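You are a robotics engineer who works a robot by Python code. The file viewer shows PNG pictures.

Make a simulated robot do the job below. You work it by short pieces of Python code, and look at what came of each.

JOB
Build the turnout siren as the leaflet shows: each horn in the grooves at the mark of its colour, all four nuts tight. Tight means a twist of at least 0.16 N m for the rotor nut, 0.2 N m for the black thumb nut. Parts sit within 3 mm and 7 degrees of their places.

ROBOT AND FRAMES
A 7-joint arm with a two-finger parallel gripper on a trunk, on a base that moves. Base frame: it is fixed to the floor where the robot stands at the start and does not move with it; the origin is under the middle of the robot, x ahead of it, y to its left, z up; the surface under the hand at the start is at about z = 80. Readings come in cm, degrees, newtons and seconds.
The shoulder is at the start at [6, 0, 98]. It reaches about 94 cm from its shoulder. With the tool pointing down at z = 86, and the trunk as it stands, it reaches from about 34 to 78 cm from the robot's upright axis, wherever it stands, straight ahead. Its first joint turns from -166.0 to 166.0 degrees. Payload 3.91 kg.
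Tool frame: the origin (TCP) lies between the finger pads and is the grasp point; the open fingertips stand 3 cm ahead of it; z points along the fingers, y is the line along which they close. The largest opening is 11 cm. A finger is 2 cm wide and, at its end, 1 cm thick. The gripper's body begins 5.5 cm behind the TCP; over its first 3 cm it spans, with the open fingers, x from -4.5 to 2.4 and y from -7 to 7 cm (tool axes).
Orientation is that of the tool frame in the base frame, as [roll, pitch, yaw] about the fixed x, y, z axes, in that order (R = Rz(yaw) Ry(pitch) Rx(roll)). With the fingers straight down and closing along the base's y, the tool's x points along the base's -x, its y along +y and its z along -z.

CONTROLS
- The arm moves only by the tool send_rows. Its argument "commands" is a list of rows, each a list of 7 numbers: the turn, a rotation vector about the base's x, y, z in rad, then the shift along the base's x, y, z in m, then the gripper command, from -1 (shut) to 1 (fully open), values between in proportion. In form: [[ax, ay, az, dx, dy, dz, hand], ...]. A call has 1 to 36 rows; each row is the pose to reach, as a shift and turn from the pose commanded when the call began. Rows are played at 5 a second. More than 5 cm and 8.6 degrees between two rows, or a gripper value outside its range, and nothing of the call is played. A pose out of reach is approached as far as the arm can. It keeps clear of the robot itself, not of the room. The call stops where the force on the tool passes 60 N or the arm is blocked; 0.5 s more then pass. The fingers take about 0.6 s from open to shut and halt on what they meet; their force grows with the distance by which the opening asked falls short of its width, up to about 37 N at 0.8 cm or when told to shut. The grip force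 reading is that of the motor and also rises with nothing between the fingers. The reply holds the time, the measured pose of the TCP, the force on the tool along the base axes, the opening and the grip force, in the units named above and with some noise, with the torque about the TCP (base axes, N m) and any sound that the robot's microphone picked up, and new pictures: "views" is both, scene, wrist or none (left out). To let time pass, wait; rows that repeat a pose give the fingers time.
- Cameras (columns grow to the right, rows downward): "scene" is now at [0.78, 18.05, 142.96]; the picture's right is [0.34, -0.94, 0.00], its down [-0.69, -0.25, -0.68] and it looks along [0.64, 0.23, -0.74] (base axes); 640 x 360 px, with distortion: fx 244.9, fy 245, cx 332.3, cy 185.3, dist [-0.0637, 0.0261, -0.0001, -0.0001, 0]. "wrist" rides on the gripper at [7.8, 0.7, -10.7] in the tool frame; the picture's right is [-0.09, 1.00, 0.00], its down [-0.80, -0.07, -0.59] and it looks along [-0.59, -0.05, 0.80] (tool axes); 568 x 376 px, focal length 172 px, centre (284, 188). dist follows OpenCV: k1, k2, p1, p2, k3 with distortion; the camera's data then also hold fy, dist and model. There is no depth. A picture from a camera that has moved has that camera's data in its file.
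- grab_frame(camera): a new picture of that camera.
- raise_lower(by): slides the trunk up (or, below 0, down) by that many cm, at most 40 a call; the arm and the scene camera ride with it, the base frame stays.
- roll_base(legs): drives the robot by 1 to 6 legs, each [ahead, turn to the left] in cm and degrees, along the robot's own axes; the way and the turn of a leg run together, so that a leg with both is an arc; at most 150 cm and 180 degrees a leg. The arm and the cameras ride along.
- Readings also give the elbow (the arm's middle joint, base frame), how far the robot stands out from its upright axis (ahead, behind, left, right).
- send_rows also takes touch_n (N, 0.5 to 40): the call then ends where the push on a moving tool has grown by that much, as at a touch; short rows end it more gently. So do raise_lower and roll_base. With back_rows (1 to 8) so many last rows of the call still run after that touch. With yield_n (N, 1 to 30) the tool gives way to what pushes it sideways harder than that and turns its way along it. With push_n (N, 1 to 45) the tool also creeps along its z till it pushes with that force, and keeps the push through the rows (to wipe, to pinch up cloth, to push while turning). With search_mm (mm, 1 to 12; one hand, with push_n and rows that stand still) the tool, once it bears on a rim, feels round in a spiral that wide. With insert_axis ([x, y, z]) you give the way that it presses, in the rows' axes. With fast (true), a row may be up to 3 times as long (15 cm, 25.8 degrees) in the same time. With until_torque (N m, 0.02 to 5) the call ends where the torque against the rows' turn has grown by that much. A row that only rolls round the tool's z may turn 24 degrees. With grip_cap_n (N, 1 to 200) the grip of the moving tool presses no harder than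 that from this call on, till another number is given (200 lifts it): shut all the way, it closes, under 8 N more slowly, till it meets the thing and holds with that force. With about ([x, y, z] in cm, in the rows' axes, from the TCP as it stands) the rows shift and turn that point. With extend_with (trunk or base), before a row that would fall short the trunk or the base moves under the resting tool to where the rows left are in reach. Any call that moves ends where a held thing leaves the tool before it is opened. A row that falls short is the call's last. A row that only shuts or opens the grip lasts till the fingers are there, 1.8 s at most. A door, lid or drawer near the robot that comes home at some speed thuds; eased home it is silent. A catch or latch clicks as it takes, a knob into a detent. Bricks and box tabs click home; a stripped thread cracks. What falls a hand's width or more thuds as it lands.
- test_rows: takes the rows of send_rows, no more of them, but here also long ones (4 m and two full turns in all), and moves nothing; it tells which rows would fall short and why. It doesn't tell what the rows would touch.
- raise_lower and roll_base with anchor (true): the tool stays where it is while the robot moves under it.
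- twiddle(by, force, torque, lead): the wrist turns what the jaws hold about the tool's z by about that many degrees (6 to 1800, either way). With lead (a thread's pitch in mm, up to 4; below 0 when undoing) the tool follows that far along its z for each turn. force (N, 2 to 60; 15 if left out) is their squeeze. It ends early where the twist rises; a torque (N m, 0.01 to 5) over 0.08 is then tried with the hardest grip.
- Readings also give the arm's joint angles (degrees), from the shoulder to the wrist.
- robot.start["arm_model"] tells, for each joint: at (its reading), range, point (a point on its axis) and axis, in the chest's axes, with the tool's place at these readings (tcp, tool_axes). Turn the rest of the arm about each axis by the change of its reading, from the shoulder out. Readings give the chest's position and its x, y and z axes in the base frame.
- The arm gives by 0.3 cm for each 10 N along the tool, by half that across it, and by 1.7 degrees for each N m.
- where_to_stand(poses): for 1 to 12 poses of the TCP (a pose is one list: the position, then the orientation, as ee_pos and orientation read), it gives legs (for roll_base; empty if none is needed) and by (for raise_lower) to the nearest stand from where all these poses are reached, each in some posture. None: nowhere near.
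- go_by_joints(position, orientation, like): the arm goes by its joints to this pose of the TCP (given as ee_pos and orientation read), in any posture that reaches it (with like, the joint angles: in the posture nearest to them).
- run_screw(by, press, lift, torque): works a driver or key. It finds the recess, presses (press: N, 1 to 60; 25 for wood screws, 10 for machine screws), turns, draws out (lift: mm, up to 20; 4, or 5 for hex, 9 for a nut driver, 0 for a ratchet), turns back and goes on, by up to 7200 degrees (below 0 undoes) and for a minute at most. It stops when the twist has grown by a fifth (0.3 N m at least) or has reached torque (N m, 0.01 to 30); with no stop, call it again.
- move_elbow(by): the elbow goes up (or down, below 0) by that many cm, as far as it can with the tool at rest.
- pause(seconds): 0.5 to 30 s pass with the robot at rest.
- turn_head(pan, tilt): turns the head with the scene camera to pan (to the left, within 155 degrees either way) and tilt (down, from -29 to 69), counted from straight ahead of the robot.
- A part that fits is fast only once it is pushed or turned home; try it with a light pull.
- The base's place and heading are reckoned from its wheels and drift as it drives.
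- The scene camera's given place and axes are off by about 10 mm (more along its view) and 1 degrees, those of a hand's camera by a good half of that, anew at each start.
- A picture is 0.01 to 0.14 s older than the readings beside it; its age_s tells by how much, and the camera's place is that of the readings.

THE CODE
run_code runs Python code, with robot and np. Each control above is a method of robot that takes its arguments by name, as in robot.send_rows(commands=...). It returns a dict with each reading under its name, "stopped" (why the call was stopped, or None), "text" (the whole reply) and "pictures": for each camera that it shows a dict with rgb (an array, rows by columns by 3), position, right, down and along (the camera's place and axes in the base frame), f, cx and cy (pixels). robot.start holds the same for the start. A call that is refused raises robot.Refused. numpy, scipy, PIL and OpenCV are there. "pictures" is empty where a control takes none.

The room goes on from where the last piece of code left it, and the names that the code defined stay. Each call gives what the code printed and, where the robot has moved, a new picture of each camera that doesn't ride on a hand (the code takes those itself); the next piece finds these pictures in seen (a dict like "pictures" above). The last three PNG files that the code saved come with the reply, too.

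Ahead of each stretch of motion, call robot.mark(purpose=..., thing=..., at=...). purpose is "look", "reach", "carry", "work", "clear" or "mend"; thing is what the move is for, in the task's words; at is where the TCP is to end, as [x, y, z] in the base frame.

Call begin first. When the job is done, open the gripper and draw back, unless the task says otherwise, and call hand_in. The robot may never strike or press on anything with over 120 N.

Request:
begin()

```text
The code runs in /workdir/runs/start0.
time: 0.0
ee_pos: [40.79, -5.3, 110.33]
orientation: [-180.0, -0.1, 180.0]
wrist_force: [-0.3, -0.7, 0.6]
wrist_torque: [-0.03, 0.03, 0.04]
opening: 10.98
finger_force: 0.0
joint angles: [6.0, -5.0, -2.3, 109.9, -0.2, 75.1, -8.3]
elbow: [6.76, -0.25, 136.09]
trunk travel left (down, up): [-42.5, 18.5]
robot x, y, heading: [-0.06, 0.08, -0.2]
stands out: [45.3, 25.0, 26.8, 25.8]
chest position: [-0.01, -0.08, 97.98]
chest axes: [[1.0, 0.0, 0.0], [0.0, 1.0, -0.0001], [0.0, 0.0001, 1.0]]
head pan, tilt: [19.8, 47.3]
at 0 s; pictures: scene
```

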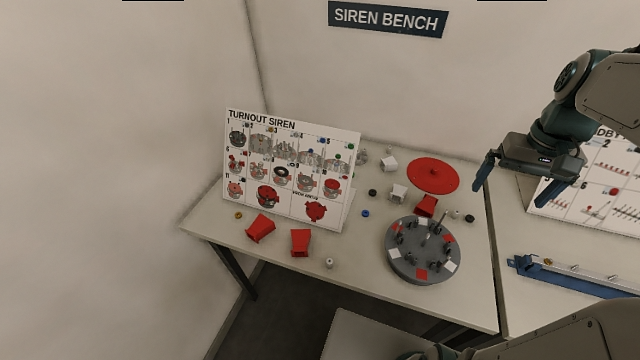

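```python
import numpy as np, cv2
from PIL import Image
print(robot.start.keys())
print({k:v for k,v in robot.start.items() if k not in('pictures',)})
p=robot.start['pictures']['scene']
print({k:v for k,v in p.items() if k!='rgb'})
r=robot.grab_frame(camera='wrist')
print(r['text'])
w=r['pictures']['wrist']
print({k:v for k,v in w.items() if k!='rgb'})
Image.fromarray(w['rgb']).resize((1136,752),Image.LANCZOS).save('w.png')
Image.fromarray(p['rgb']).crop((200,90,500,300)).resize((1500,1050),Image.LANCZOS).save('s.png')
```

```text
dict_keys(['stopped', 'text', 'time', 'ee_pos', 'orientation', 'wrist_force', 'wrist_torque', 'opening', 'finger_force', 'joint angles', 'elbow', 'trunk travel left (down, up)', 'robot x, y, heading', 'stands out', 'chest position', 'chest axes', 'head pan, tilt', 'pictures', 'arm_model'])
{'stopped': None, 'text': 'time: 0.0\nee_pos: [40.79, -5.3, 110.33]\norientation: [-180.0, -0.1, 180.0]\nwrist_force: [-0.3, -0.7, 0.6]\nwrist_torque: [-0.03, 0.03, 0.04]\nopening: 10.98\nfinger_force: 0.0\njoint angles: [6.0, -5.0, -2.3, 109.9, -0.2, 75.1, -8.3]\nelbow: [6.76, -0.25, 136.09]\ntrunk travel left (down, up): [-42.5, 18.5]\nrobot x, y, heading: [-0.06, 0.08, -0.2]\nstands out: [45.3, 25.0, 26.8, 25.8]\nchest position: [-0.01, -0.08, 97.98]\nchest axes: [[1.0, 0.0, 0.0], [0.0, 1.0, -0.0001], [0.0, 0.0001, 1.0]]\nhead pan, tilt: [19.8, 47.3]', 'time': 0.0, 'ee_pos': [40.79, -5.3, 110.33], 'orientation': [-180.0, -0.1, 180.0], 'wrist_force': [-0.3, -0.7, 0.6], 'wrist_torque': [-0.03, 0.03, 0.04], 'opening': 10.98, 'finger_force': 0.0, 'joint angles': [6.0, -5.0, -2.3, 109.9, -0.2, 75.1, -8.3], 'elbow': [6.76, -0.25, 136.09], 'trunk travel left (down, up)': [-42.5, 18.5], 'robot x, y, heading': [-0.06, 0.08, -0.2], 'stands out': [45.3, 25.0, 26.8,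 25.8], 'chest position': [-0.01, -0.08, 97.98], 'chest axes': [[1.0, 0.0, 0.0], [0.0, 1.0, -0.0001], [0.0, 0.0001, 1.0]], 'head pan, tilt': [19.8, 47.3], 'arm_model': {'at': [6.01, -5.02, -2.33, 109.95, -0.21, 75.07, -8.28], 'range': [[-164.0, 164.0], [-84.0, 118.0], [-147.0, 147.0], [2.0, 147.0], [-164.0, 164.0], [-115.0, 115.0], [-172.0, 172.0]], 'point': [[6.0, -0.01, -15.99], [6.0, -0.01, 0.01], [5.01, 0.1, 11.36], [6.42, -0.21, 38.19], [18.09, -1.92, 38.96], [40.84, -5.23, 32.83], [40.85, -5.23, 25.83]], 'axis': [[0.0, 0.0001, -1.0], [0.1047, 0.9945, 0.0001], [-0.087, 0.0091, 0.9962], [0.1449, 0.9894, 0.0036], [0.9562, -0.1391, -0.2577], [0.144, 0.9896, 0.0], [0.0, 0.0, -1.0]], 'slides': [False, False, False, False, False, False, False], 'tcp': [40.85, -5.23, 12.33], 'tool_axes': [[-1.0, 0.0, 0.0], [0.0, 1.0, 0.0], [0.0, 0.0, -1.0]]}}
{'position': array([  0.78,  18.05, 142.96]), 'right': array([ 3.390e-01, -9.408e-01,  1.000e-04]), 'down': array([-0.6916, -0.2493, -0.6779]), 'along': array([ 0.6378,  0.2298, -0.7352]), 'f': 244.9, 'cx': 332.3, 'cy': 185.3, 'fy': 245.0, 'dist': array([-0.0637,  0.0261, -0.0001, -0.0001,  0.    ]), 'model': 'radial', 'age_s': 0.031}
taken
{'position': array([ 33.07,  -4.44, 121.04]), 'right': array([ 0.0878,  0.9961, -0.0019]), 'down': array([ 0.8016, -0.0695,  0.5939]), 'along': array([ 0.5915, -0.0537, -0.8046]), 'f': 172.5, 'cx': 284.0, 'cy': 188.0, 'age_s': 0.04}
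at 0 s; pictures: w.png, s.png
```

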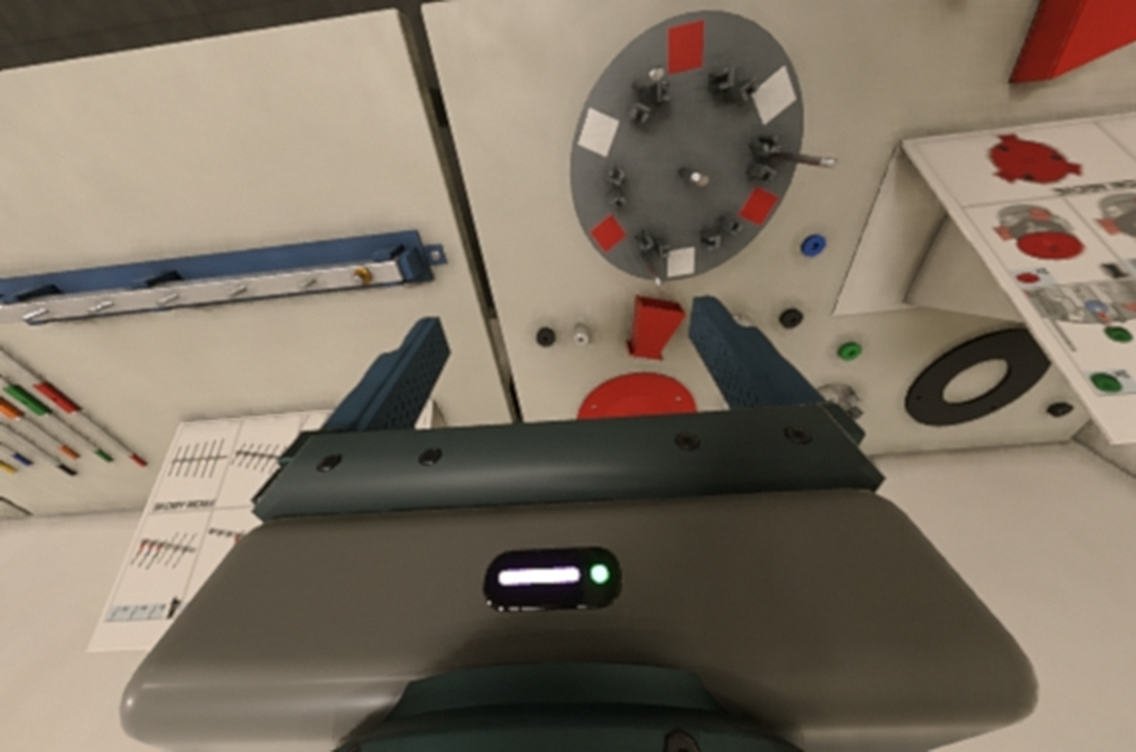

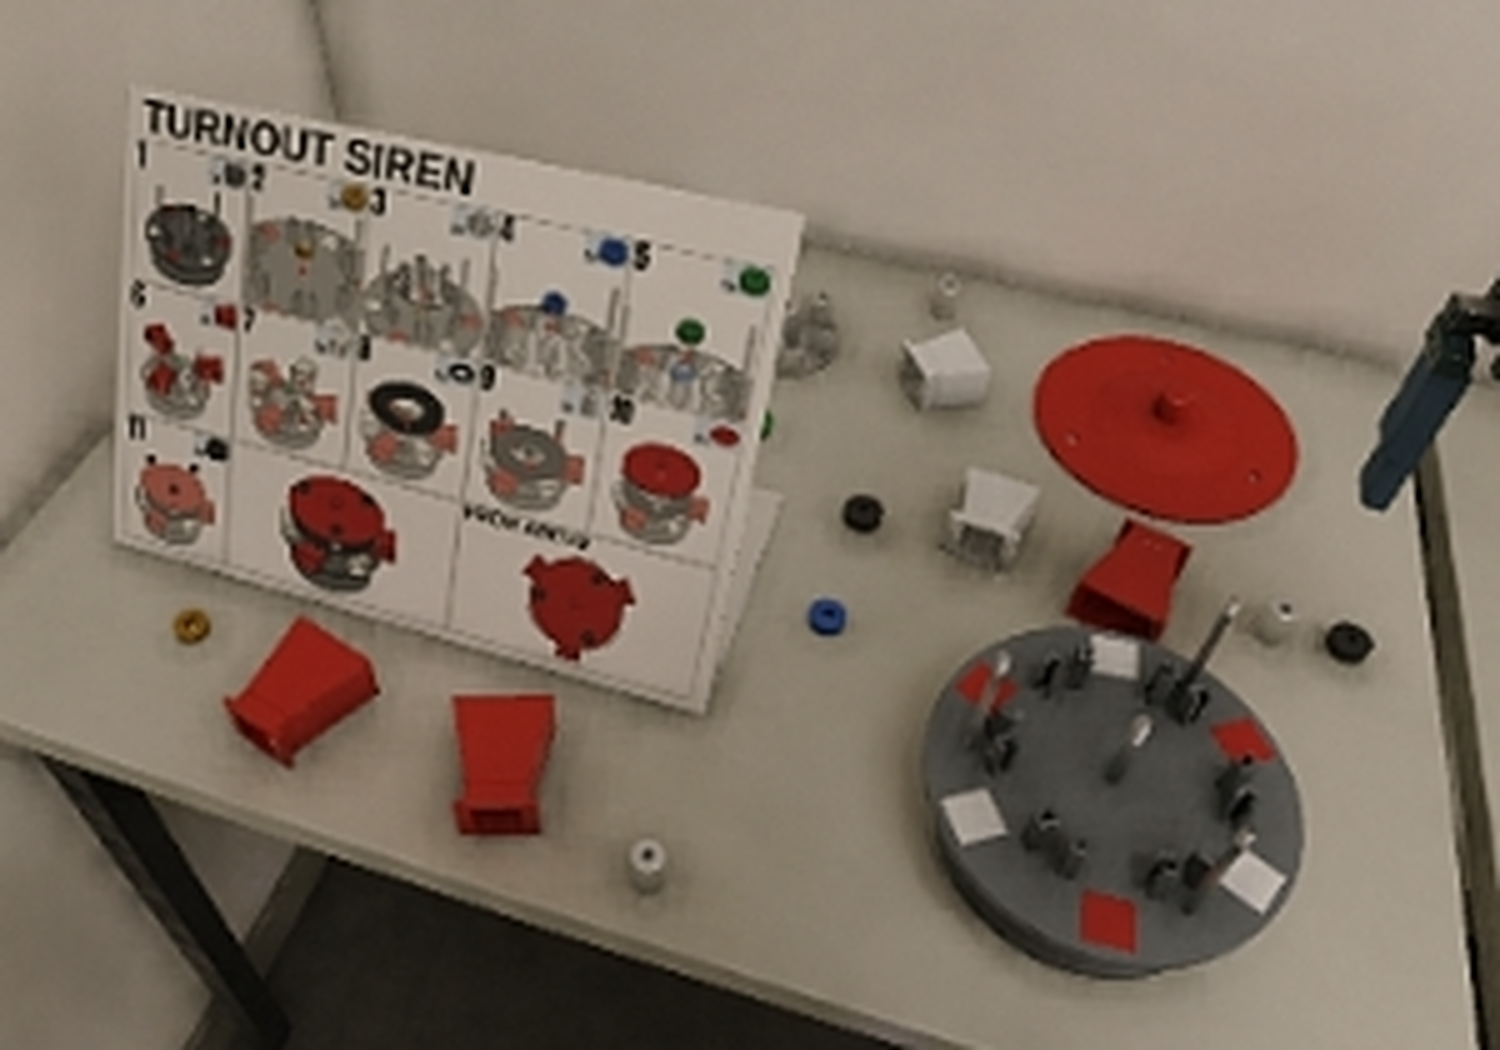

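```python
from scipy.spatial.transform import Rotation as Rot
def grab(cam,n=6):
    ims=[];
    for i in range(n):
        r=robot.grab_frame(camera=cam); p=r['pictures'][cam]; ims.append(p['rgb'].astype(np.float32))
    p=dict(p); p['rgb']=np.clip(np.mean(ims,0),0,255).round().astype(np.uint8); p['f32']=np.mean(ims,0)
    return p
def Kd(p):
    K=np.array([[p['f'],0,p['cx']],[0,p.get('fy',p['f']),p['cy']],[0,0,1.]])
    return K,np.array(p.get('dist',np.zeros(5)),float)
def ray(p,u,v):
    K,d=Kd(p)
    x,y=cv2.undistortPoints(np.array([[[u,v]]],float),K,d)[0,0]
    r=x*np.array(p['right'])+y*np.array(p['down'])+np.array(p['along'])
    return r/np.linalg.norm(r)
def bp(p,u,v,z):
    r=ray(p,u,v); o=np.array(p['position']); return o+r*(z-o[2])/r[2]
def proj(p,P):
    P=np.atleast_2d(np.array(P,float))-np.array(p['position'])
    Q=np.stack([P@np.array(p['right']),P@np.array(p['down']),P@np.array(p['along'])],1)
    K,d=Kd(p)
    return cv2.projectPoints(Q,np.zeros(3),np.zeros(3),K,d)[0][:,0]
def tri(obs):
    A=np.zeros((3,3));b=np.zeros(3)
    for p,u,v in obs:
        r=ray(p,u,v);M=np.eye(3)-np.outer(r,r);A+=M;b+=M@np.array(p['position'])
    X=np.linalg.solve(A,b)
    return X,[np.round(proj(p,X)[0]-[u,v],1) for p,u,v in obs]
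def crop(p,box,s,name,grid=0):
    im=Image.fromarray(p['rgb']).crop(box); im=im.resize((im.width*s,im.height*s),Image.BICUBIC)
    a=np.array(im)
    if grid:
        for x in range((box[0]//grid+1)*grid,box[2],grid):
            X=int((x-box[0]+.5)*s); cv2.line(a,(X,0),(X,8),(0,255,255),1); cv2.putText(a,str(x),(X-12,20),0,.4,(0,255,255),1)
        for y in range((box[1]//grid+1)*grid,box[3],grid):
            Y=int((y-box[1]+.5)*s); cv2.line(a,(0,Y),(8,Y),(0,255,255),1); cv2.putText(a,str(y),(10,Y+4),0,.4,(0,255,255),1)
    Image.fromarray(a).save(name)
S0=grab('scene',12); W0=grab('wrist',12)
crop(S0,(215,100,370,240),9,'a.png')
crop(W0,(250,0,568,240),5,'b.png',20)
sc={'gold':(238,215),'redA':(260,228),'redB':(300,243),'spacer':(329,264),'blue':(365,213),'black1':(372,192),'whiteA':(398,194),'whiteB':(389,165),'redC':(426,206),'cap':(433,176),'black2':(469,218),'spacer2':(455,214),'spacer3':(389,149),'rotor':(361,157),'base':(422,248),'leafL':(223,198),'leafR':(341,232),'leafRB':(356,189),'tabFL':(178,226),'tabFR':(499,334)}
for k,(u,v) in sc.items(): print(k,bp(S0,u,v,81).round(1))
for k,(u,v) in {'blue':(406.5,122.5),'black1':(395.5,159),'green':(424.5,175.5),'black2':(273,168),'ring':(487,189),'black3':(529,204.5),'rotor':(420,200)}.items(): print(k,bp(W0,u,v,81).round(1))
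print(tri([(S0,365,213),(W0,406.3,122)]));print(tri([(S0,372,192),(W0,395.3,158.7)]));print(tri([(S0,469,218),(W0,272.7,168)]))
```

```text
gold [32.7 60.8 81. ]
redA [30.9 51.8 81. ]
redB [30.5 38.5 81. ]
spacer [27.4 28.6 81. ]
blue [46.9 23.8 81. ]
black1 [56.2 23.8 81. ]
whiteA [58.3 15.4 81. ]
whiteB [71.4 21.  81. ]
redC [56.2  5.9 81. ]
cap [71.1  4.8 81. ]
black2 [55.9 -7.4 81. ]
spacer2 [56.1 -3.1 81. ]
spacer3 [80.8 22.7 81. ]
rotor [72.3 32.  81. ]
base [40.5  5.6 81. ]
leafL [36.8 69.6 81. ]
leafR [37.9 28.7 81. ]
leafRB [55.7 29.3 81. ]
tabFL [22.7 75.9 81. ]
tabFR [ 24.3 -13.5  81. ]
blue [46.6 22.  81. ]
black1 [55.8 22.2 81. ]
green [61.6 31.5 81. ]
black2 [55.7 -9.4 81. ]
ring [67.9 51.3 81. ]
black3 [75.4 67.8 81. ]
rotor [70.6 33.6 81. ]
(array([47.69831456, 23.67127895, 79.07099762]), [array([0.5, 1.9]), array([1.5, 2.1])])
(array([57.28533474, 23.77647584, 79.06706619]), [array([0.2, 1.4]), array([1. , 1.6])])
(array([58.3608137 , -9.37194983, 77.4292612 ]), [array([1.7, 2.2]), array([2.4, 1.9])])
at 0 s; pictures: a.png, b.png
```

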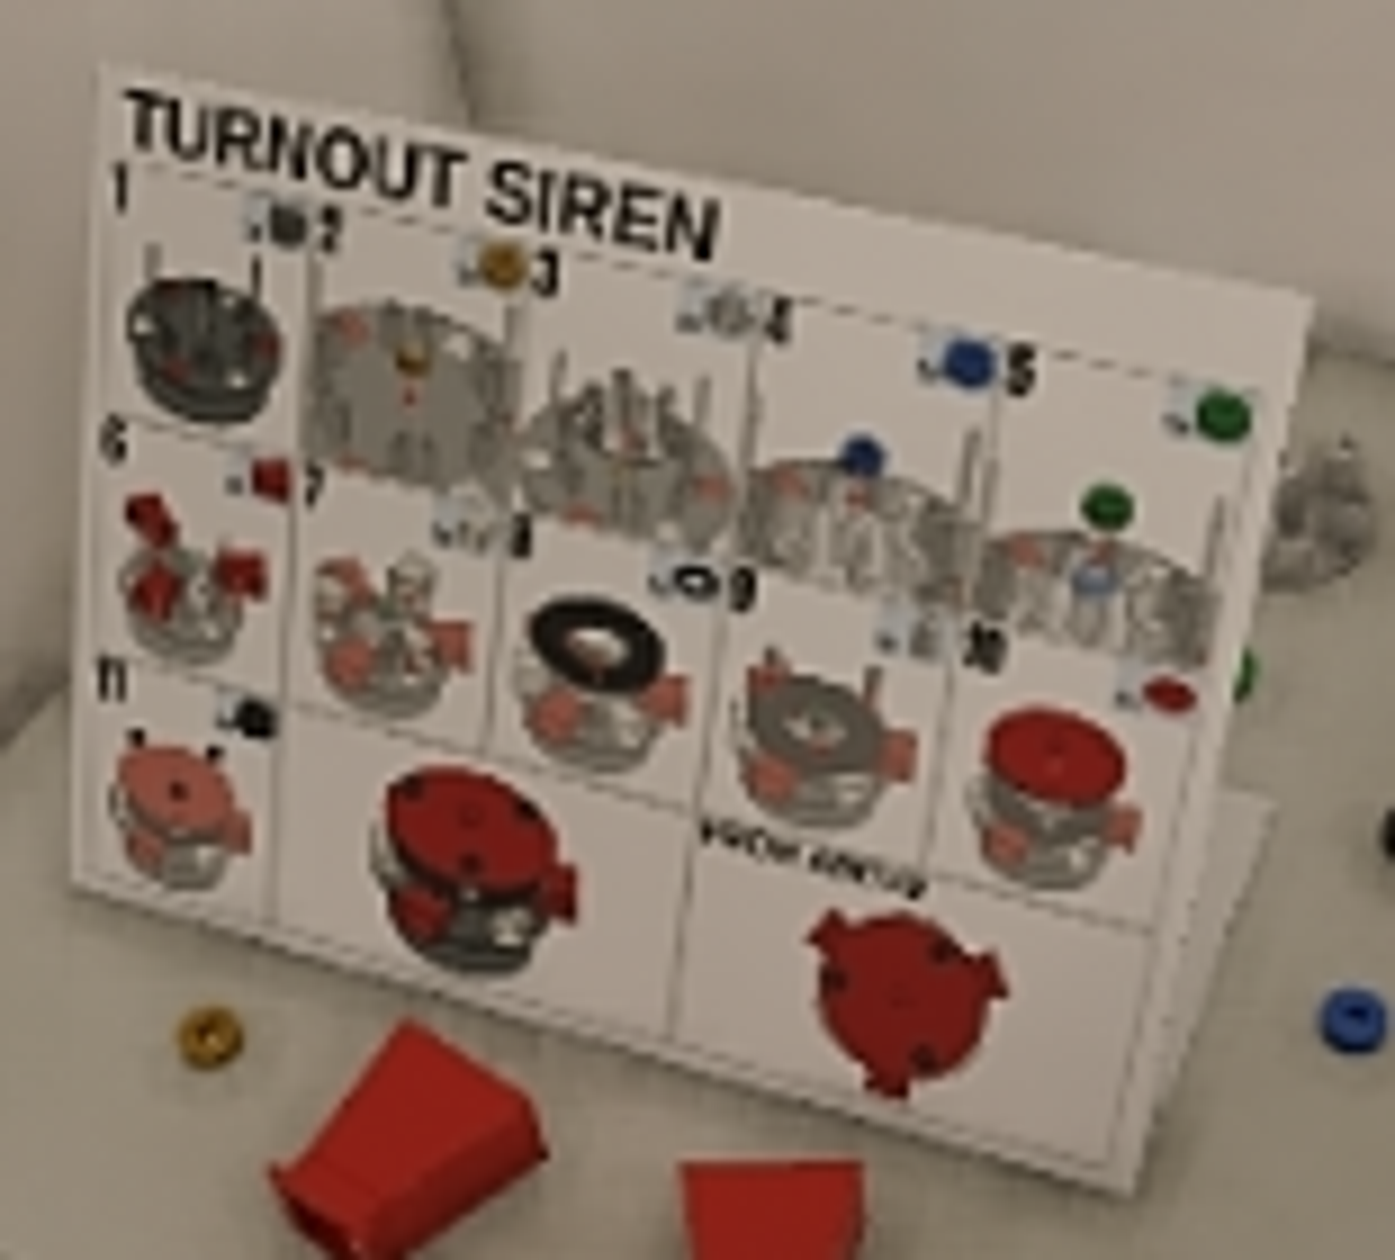

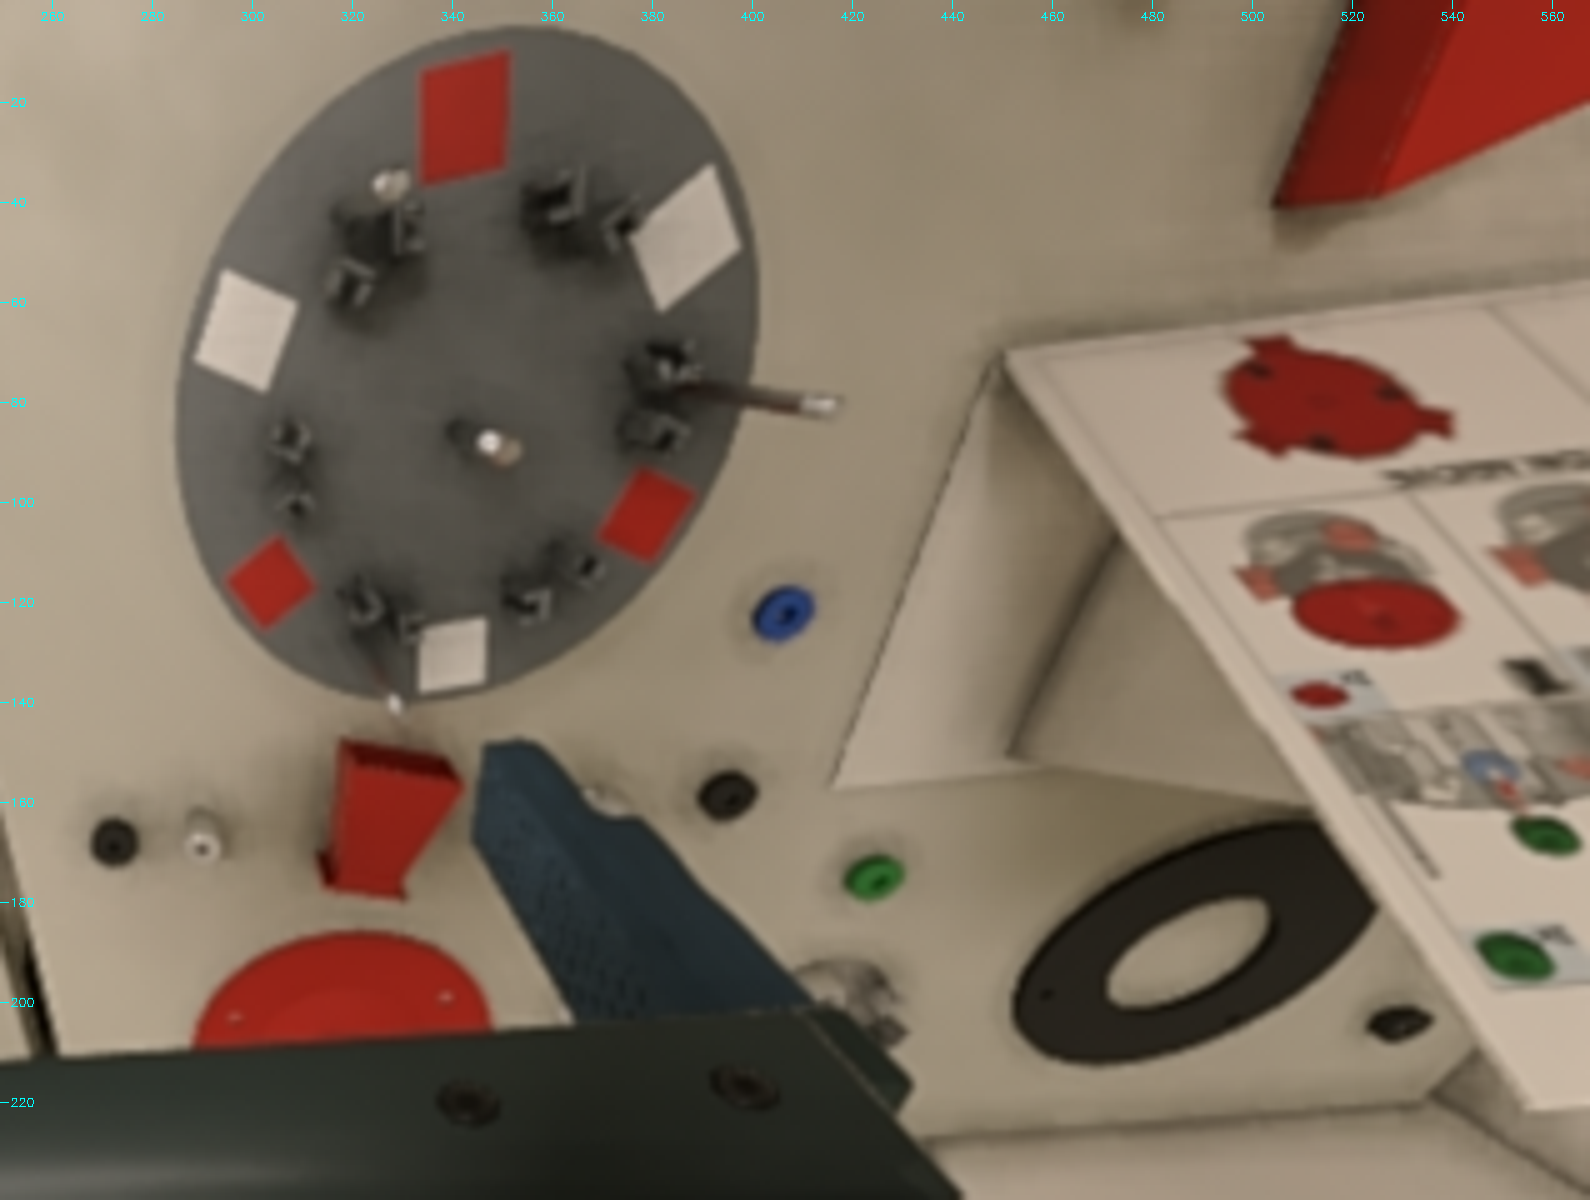

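```python
print('leaf BR',tri([(S0,340.5,232),(W0,450.5,69.5)]))
print('leaf TR',tri([(S0,360.5,132.7),(W0,555,221)]))
print('leaf back',tri([(S0,356.3,189),(W0,416,156.5)]))
for z in (20,25,30,35,40): print('plate corner',z,bp(S0,337,308,z).round(1))
print('left leg foot',bp(S0,254,299,0).round(1))
for nm,pp in dict(rotor=[71,33,84],gold=[33,61,82.5],horn=[31,6,87],spacer=[27.4,28.6,83],ring=[66,47,82],sp3=[79,22,83],black3=[75,68,82.5],cap=[70,5,85]).items():
    r=robot.where_to_stand(poses=[pp+[180,0,180]]); print(nm,r['text'])
crop(S0,(160,150,560,360),4,'a.png',20)
Image.fromarray(np.clip((S0['f32']/255)**0.5*255,0,255).astype(np.uint8)).resize((1280,720),Image.BICUBIC).save('b.png')
```

```text
leaf BR (array([37.82957394, 28.599894  , 79.87020642]), [array([0.7, 2.3]), array([2.2, 2.7])])
leaf TR (array([ 52.90566081,  29.09056677, 105.61825793]), [array([-0.1,  0.5]), array([0.6, 1.1])])
leaf back (array([57.28145006, 29.39775457, 78.60421667]), [array([0.1, 1.2]), array([0.8, 1.4])])
plate corner 20 [34.1 27.7 20. ]
plate corner 25 [32.8 27.3 25. ]
plate corner 30 [31.4 26.9 30. ]
plate corner 35 [30.1 26.5 35. ]
plate corner 40 [28.7 26.1 40. ]
left leg foot [27.9 74.7  0. ]
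rotor legs: [[0.0, 45.0], [21.21, 0.0], [0.0, -45.0]]
by: -10.0
gold legs: [[0.0, -90.0], [-15.0, 0.0], [0.0, 90.0]]
by: 0.0
horn legs: []
by: -10.0
spacer legs: []
by: 0.0
ring legs: [[0.0, 45.0], [21.21, 0.0], [0.0, -45.0]]
by: -10.0
sp3 legs: [[0.0, 33.7], [27.04, 0.0], [0.0, -33.7]]
by: -10.0
black3 legs: [[0.0, 59.0], [43.73, 0.0], [0.0, -59.0]]
by: -10.0
cap legs: [[0.0, 45.0], [21.21, 0.0], [0.0, -45.0]]
by: -10.0
at 0 s; pictures: scene, a.png, b.png
```

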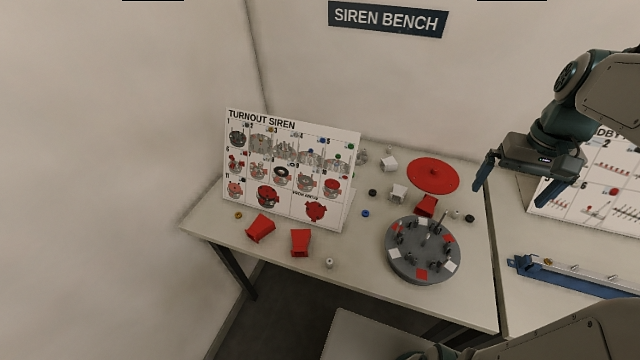

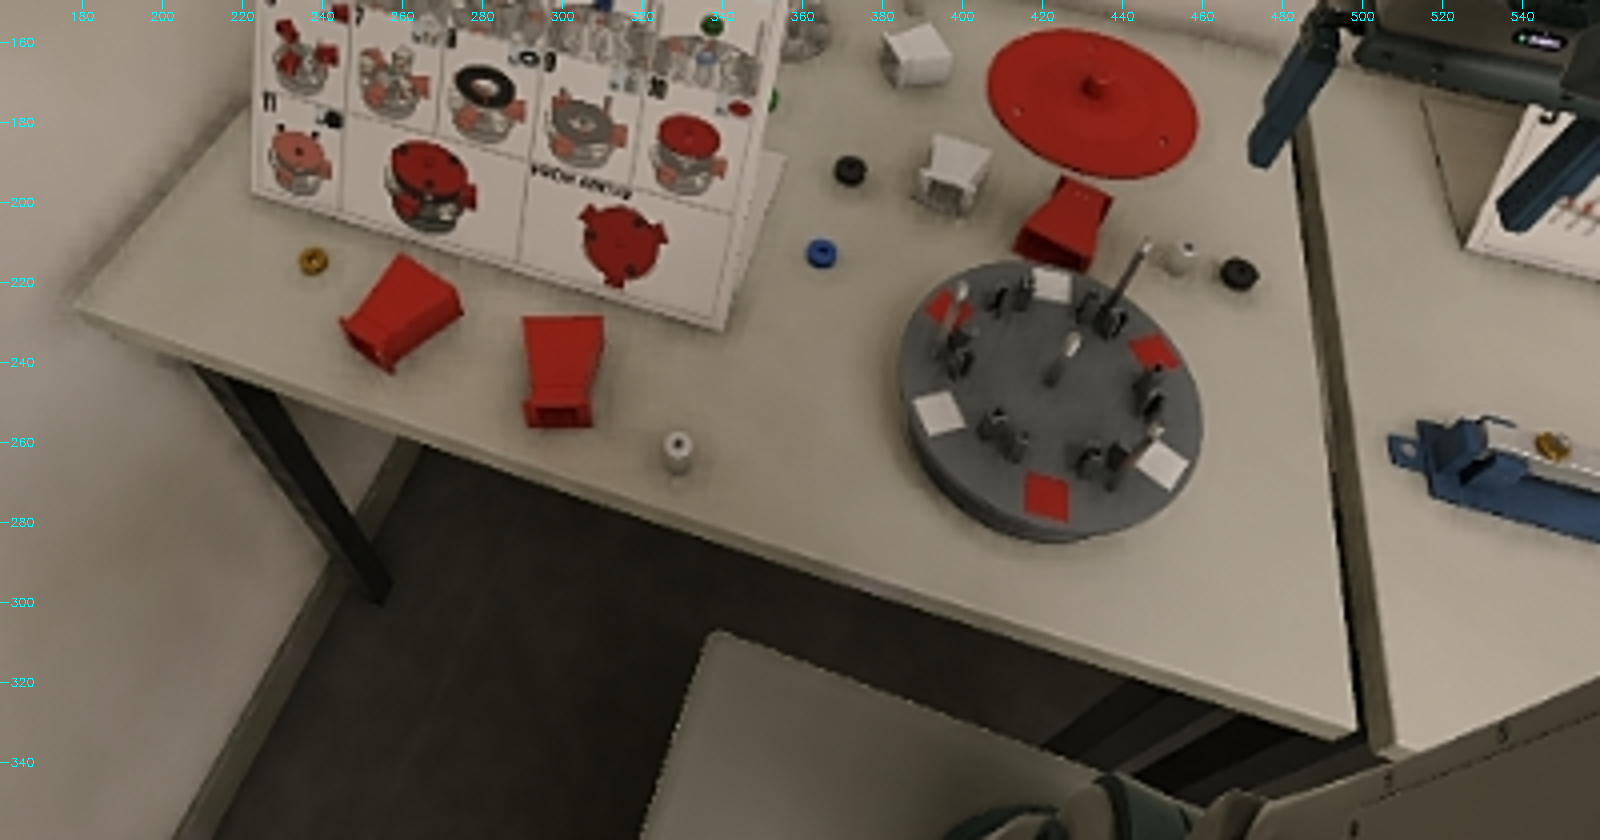

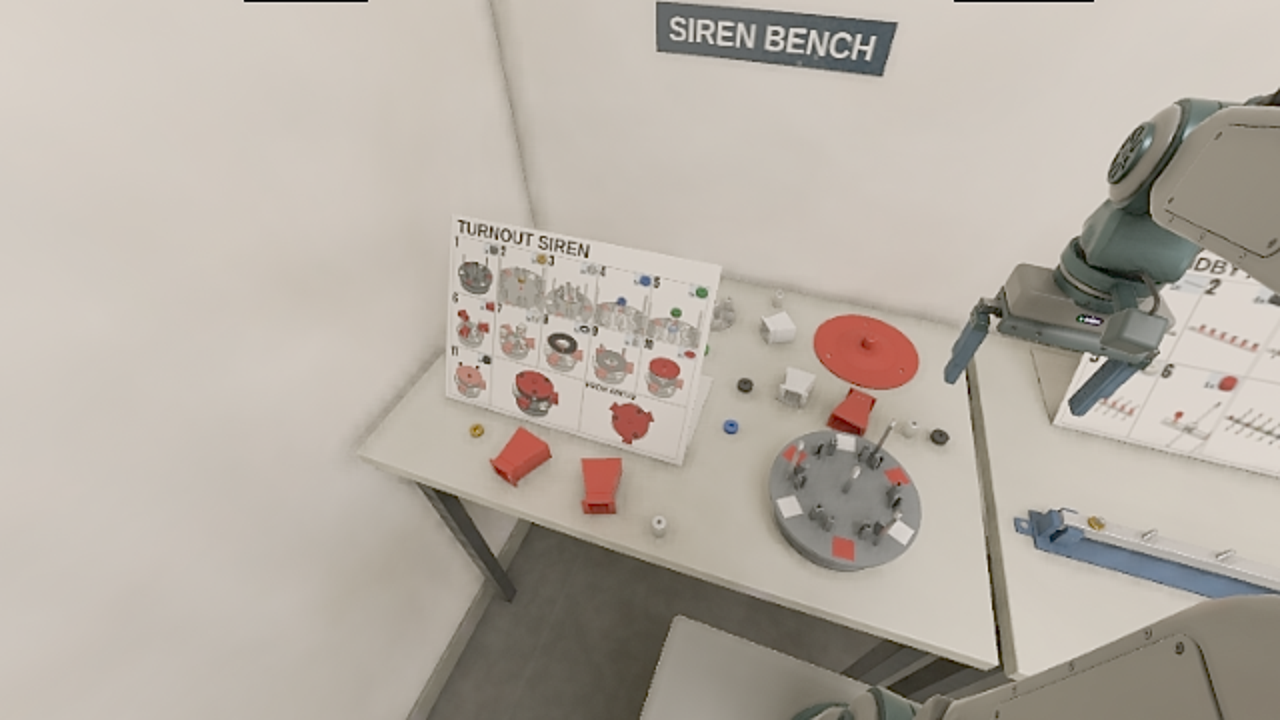

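```python
import pickle
def Rm(o): return Rot.from_euler('xyz',o,degrees=True)
def Ryaw(a): return Rot.from_euler('z',a,degrees=True)*Rm([180,0,180])   # a = heading of the hand (0: camera on robot side)
class St: pass
st=St(); st.p=np.array(robot.start['ee_pos'],float); st.R=Ryaw(0); st.open=11.0; st.last=robot.start
def hv(o): return float(np.clip(o/5.5-1,-1,1))
def show(r):
    print('t',r['time'],'stop:',r['stopped'],'| pos',r['ee_pos'],'ori',r['orientation'],'F',r['wrist_force'],'T',r['wrist_torque'],'open',r['opening'],'ff',r['finger_force'],'q',r['joint angles'])
    ks=('time','ee_pos','orientation','wrist_force','wrist_torque','opening','finger_force','joint angles','elbow','trunk travel','robot x','stands out','chest','head pan')
    ex=[l for l in r['text'].split('\n') if not l.startswith(ks)]
    if ex: print('   ',ex)
def sync(r):
    st.p=np.array(r['ee_pos'],float); st.R=Rm(r['orientation'])
def mkrows(wps,step=3.5,astep=7.0,ease=True,smooth=True):
    # wps: list of (pos, R or None, opening or None)
    P=[st.p.copy()];Rs=[st.R];O=[st.open]
    for w in wps:
        P.append(np.array(w[0],float)); Rs.append(w[1] if len(w)>1 and w[1] is not None else Rs[-1]); O.append(w[2] if len(w)>2 and w[2] is not None else O[-1])
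    L=[max(np.linalg.norm(P[i+1]-P[i])/step,np.degrees((Rs[i+1]*Rs[i].inv()).magnitude())/astep,1e-3) for i in range(len(P)-1)]
    C=np.r_[0,np.cumsum(L)];T=C[-1]
    if ease and T>1.5:
        n=int(np.ceil(T+1.0)); w=np.ones(n); w[0]=.55; w[-1]=.45
    else:
        n=max(1,int(np.ceil(T))); w=np.ones(n)
    s=np.cumsum(w)/w.sum()*T
    rows=[];poses=[]
    for t in s:
        i=min(np.searchsorted(C,t-1e-9)-1,len(L)-1); i=max(i,0); a=(t-C[i])/L[i]
        p=P[i]*(1-a)+P[i+1]*a; R=Rot.from_rotvec((Rs[i+1]*Rs[i].inv()).as_rotvec()*a)*Rs[i]; o=O[i]*(1-a)+O[i+1]*a
        rows.append(list((R*st.R.inv()).as_rotvec())+list((p-st.p)/100)+[hv(o)]); poses.append((p,R,o))
    return [[float(x) for x in r] for r in rows],poses
def go(wps,step=3.5,astep=7.0,hold=0,quiet=False,ease=True,**kw):
    rows,poses=mkrows(wps,step,astep,ease)
    rows+= [rows[-1]]*hold; poses+=[poses[-1]]*hold
    assert len(rows)<=36,len(rows)
    r=robot.send_rows(commands=rows,**kw); st.last=r
    st.open=poses[-1][2]
    if r['stopped'] or any(k in kw for k in('push_n','yield_n','search_mm')): sync(r)
    else: st.p,st.R=poses[-1][0],poses[-1][1]
    if not quiet: show(r); print('    cmd',st.p.round(2),'err',(np.array(r['ee_pos'])-st.p).round(2),np.degrees((Rm(r['orientation'])*st.R.inv()).as_rotvec()).round(2))
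    return r
def test(wps,**k):
    rows,poses=mkrows(wps,**k); r=robot.test_rows(commands=rows); print(len(rows),r['text']); return r
V={}
def snap(name,n=6,cam='wrist'):
    ims=[];pp=[]
    for i in range(n):
        r=robot.grab_frame(camera=cam); p=r['pictures'][cam]; ims.append(p['rgb'].astype(np.float32)); pp.append(np.r_[p['position'],p['right'],p['down'],p['along']])
    p=dict(p); m=np.mean(ims[1:],0) if n>2 else np.mean(ims,0); p['f32']=m; p['rgb']=m.round().astype(np.uint8)
    pp=np.array(pp); mm=pp.mean(0); p['position'],p['right'],p['down'],p['along']=mm[:3],mm[3:6],mm[6:9],mm[9:]
    p['sd']=pp.std(0); p['ee']=np.array(st.last['ee_pos']); p['ori']=np.array(st.last['orientation']); p['cmd']=(st.p.copy(),st.R); p['opening']=st.last['opening']
    V[name]=p; return p
def full(p,name,s=3): crop(p,(0,0,p['rgb'].shape[1],p['rgb'].shape[0] if p['rgb'].shape[1]>600 else 250),s,name,20)
w0=snap('w0'); print(w0['sd'],w0['position'])
test([([37,10,106],Ryaw(30)),([33,33,104],Ryaw(80)),([32,52,102],Ryaw(80)),([32.7,60.8,90],Ryaw(30)),([32.7,60.8,83],Ryaw(30))])
robot.mark(purpose='reach',thing='gold collar',at=[32.7,60.8,83])
r=go([([38,10,106],Ryaw(30))])
w1=snap('w1'); full(w1,'a.png'); print(w1['sd'])
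```

```text
[0.00000000e+00 0.00000000e+00 0.00000000e+00 0.00000000e+00
 1.11022302e-16 0.00000000e+00 0.00000000e+00 0.00000000e+00
 0.00000000e+00 0.00000000e+00 6.93889390e-18 1.11022302e-16] [ 33.07  -4.44 121.04]
28 every row is in reach
t 1.9 stop: None | pos [37.86, 10.1, 105.82] ori [-179.9, -0.2, -149.8] F [-0.2, -0.2, -0.8] T [0.04, -0.03, 0.01] open 10.98 ff 0.1 q [-6.6, -6.1, 10.4, 118.5, 0.9, 67.7, -13.6]
    ["joints allow a turn about the tool's z of: [190.0, -160.0]"]
    cmd [ 38.  10. 106.] err [-0.14  0.1  -0.18] [-0.19  0.12  0.2 ]
[0.00000000e+00 8.88178420e-16 0.00000000e+00 0.00000000e+00
 1.11022302e-16 8.67361738e-19 0.00000000e+00 0.00000000e+00
 0.00000000e+00 0.00000000e+00 2.77555756e-17 0.00000000e+00]
at 2 s; pictures: scene, a.png
```

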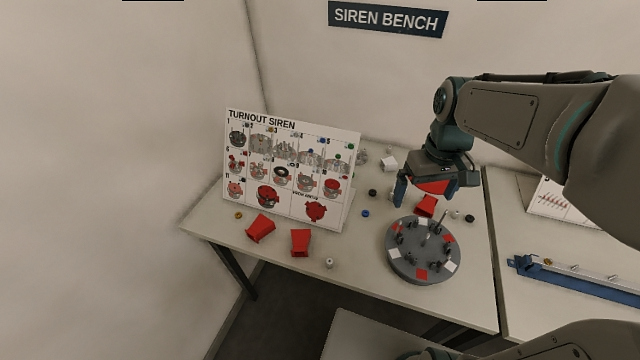

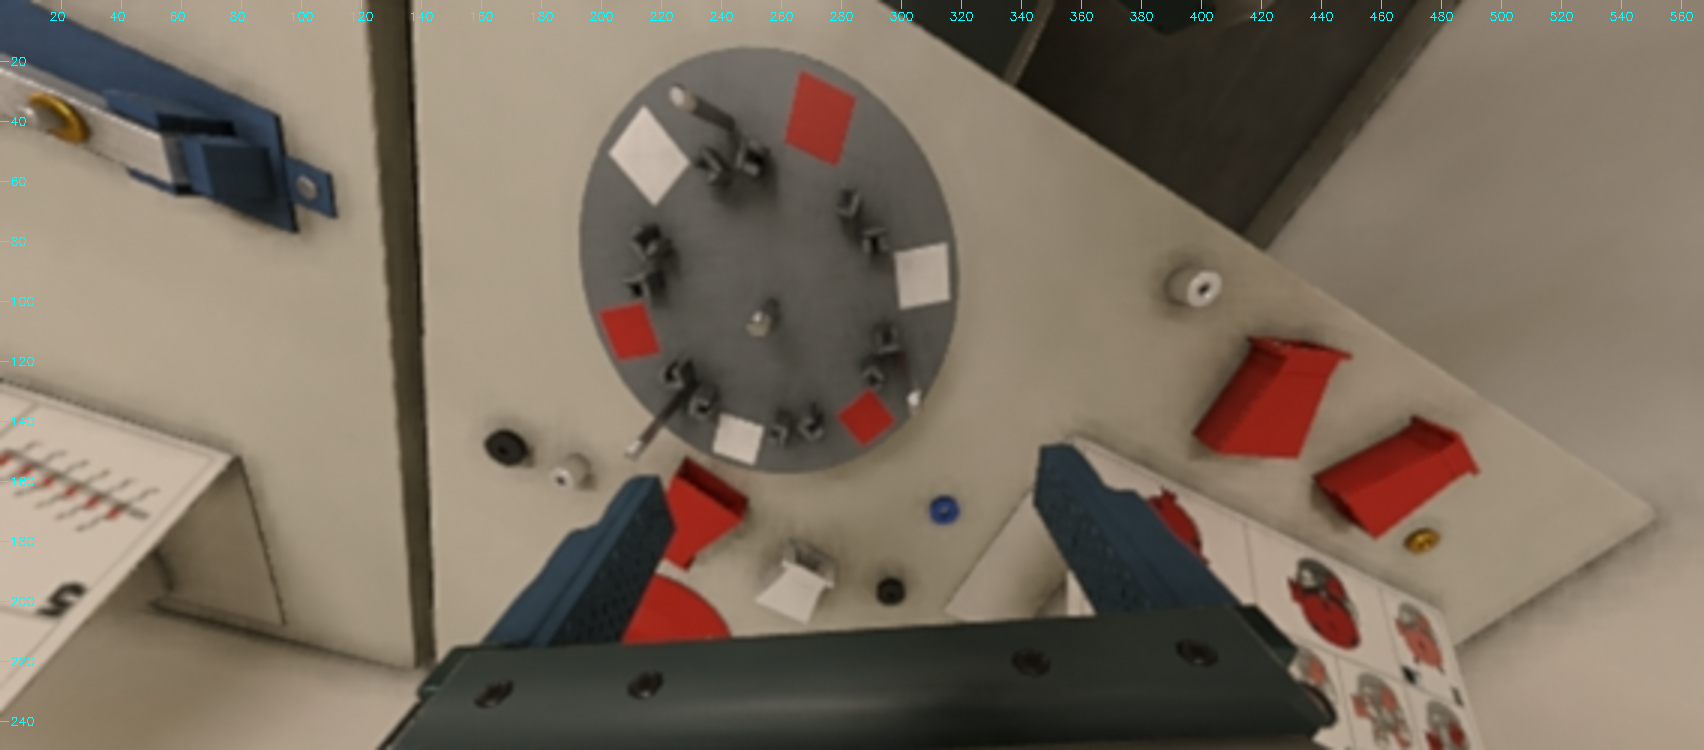

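```python
def camtool(p):
    R=Rm(p['ori']); return R.inv().apply(p['position']-p['ee']).round(3), R.inv().apply(np.array([p['right'],p['down'],p['along']])).round(4).tolist()
print(camtool(w0));print(camtool(w1))
print(robot.start['ee_pos'])
r=go([([34,31,103],Ryaw(80))])
w2=snap('w2'); full(w2,'a.png'); print(camtool(w2))
```

```text
(array([  7.739,   0.86 , -10.697]), [[-0.0878, 0.9961, 0.0017], [-0.8006, -0.0695, -0.5953], [-0.5929, -0.0537, 0.8036]])
(array([  7.593,   0.815, -10.665]), [[-0.0873, 0.9962, 0.0029], [-0.8007, -0.0685, -0.5951], [-0.5927, -0.0543, 0.8036]])
[40.79, -5.3, 110.33]
t 4.2 stop: None | pos [34.03, 31.1, 103.13] ori [-179.8, 0.0, -100.2] F [0.3, -0.9, 0.2] T [-0.03, 0.01, 0.0] open 10.98 ff 0.1 q [-23.8, 8.0, 26.7, 108.2, -4.2, 64.5, -27.7]
    ["joints allow a turn about the tool's z of: [200.0, -150.0]"]
    cmd [ 34.  31. 103.] err [0.03 0.1  0.13] [-0.04 -0.2  -0.2 ]
(array([  7.845,   0.706, -10.493]), [[-0.0873, 0.9962, -0.0007], [-0.8006, -0.0705, -0.5951], [-0.5929, -0.0515, 0.8037]])
at 4 s; pictures: scene, a.png
```

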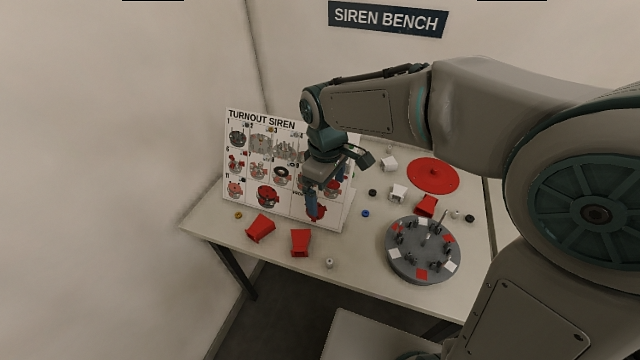

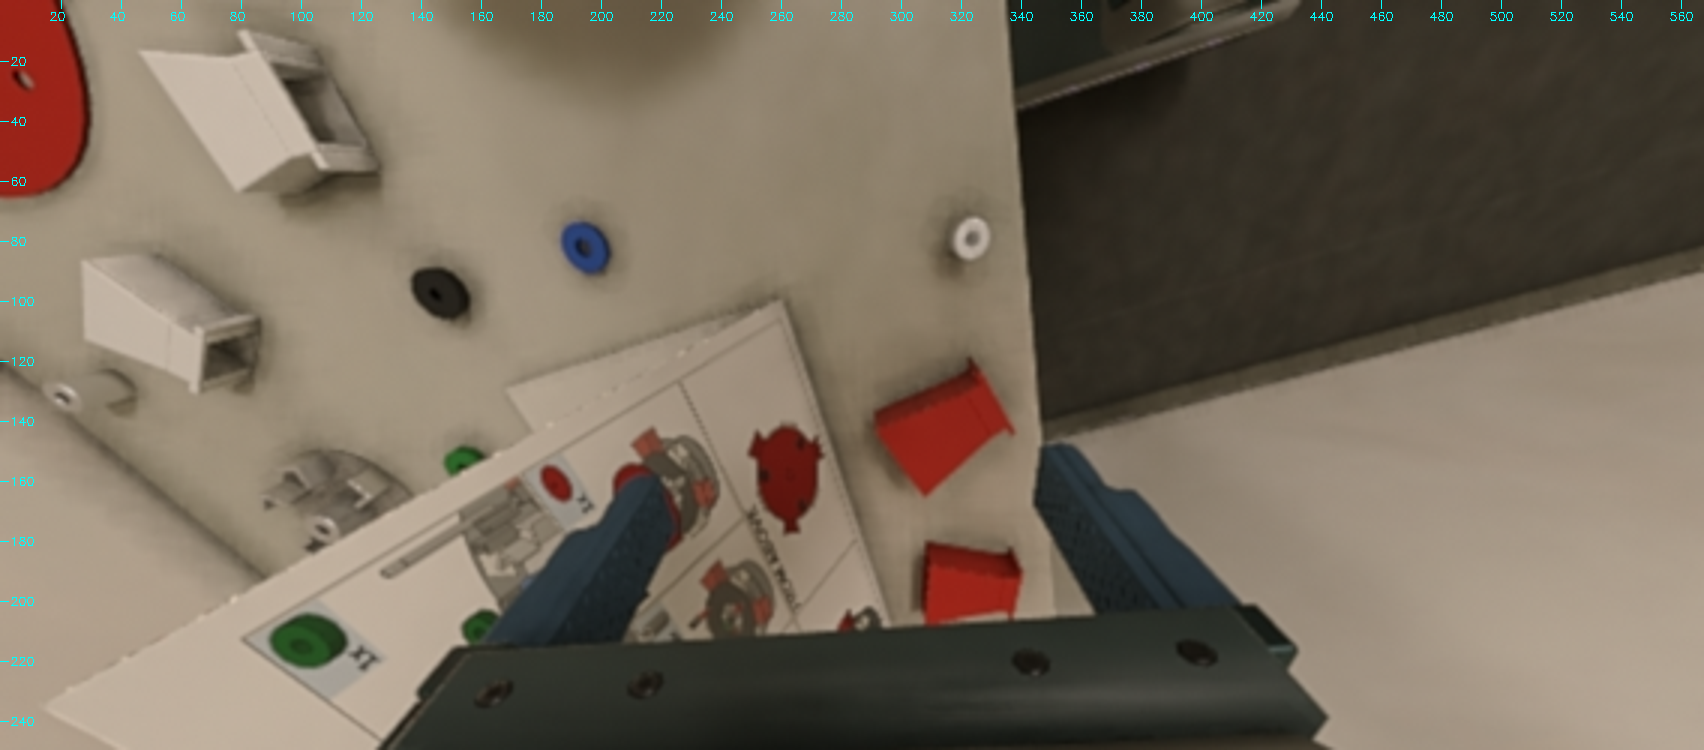

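```python
r=go([([32.5,49,104],Ryaw(80))])
w3=snap('w3'); full(w3,'a.png'); print(camtool(w3))
# rectify on the leaflet plane
O=np.array([37.8,28.8,80.0]);U=np.array([0,1.,0]);Vv=np.array([15.1,0,25.7]);Vv/=np.linalg.norm(Vv)
def rect(p,O,U,Vv,ur,vr,s):
    us=np.arange(ur[0],ur[1],np.sign(ur[1]-ur[0])/s);vs=np.arange(vr[0],vr[1],np.sign(vr[1]-vr[0])/s)
    uu,vv=np.meshgrid(us,vs);P=O+uu[...,None]*U+vv[...,None]*Vv
    q=proj(p,P.reshape(-1,3)).reshape(*uu.shape,2).astype(np.float32)
    ok=((P-p['position'])@p['along'])>0.5
    im=cv2.remap(p['f32'].astype(np.float32),q[...,0],q[...,1],cv2.INTER_CUBIC); im[~ok]=0
    return np.clip(im,0,255).astype(np.uint8)
Image.fromarray(rect(w3,O,U,Vv,(43,-2),(32,-1),36)).save('b.png')
```

```text
t 6.1 stop: None | pos [32.66, 49.06, 103.94] ori [-179.8, -0.1, -100.2] F [-0.7, -0.1, -0.7] T [0.02, 0.02, -0.03] open 10.98 ff 0.0 q [-42.9, 30.1, 28.8, 77.3, -14.6, 76.3, -7.9]
    ["joints allow a turn about the tool's z of: [200.0, -190.0]"]
    cmd [ 32.5  49.  104. ] err [ 0.16  0.06 -0.06] [-0.13 -0.18 -0.2 ]
(array([  7.797,   0.727, -10.729]), [[-0.0902, 0.9959, 0.0019], [-0.8001, -0.0713, -0.5957], [-0.593, -0.0551, 0.8033]])
at 6 s; pictures: scene, a.png, b.png
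```

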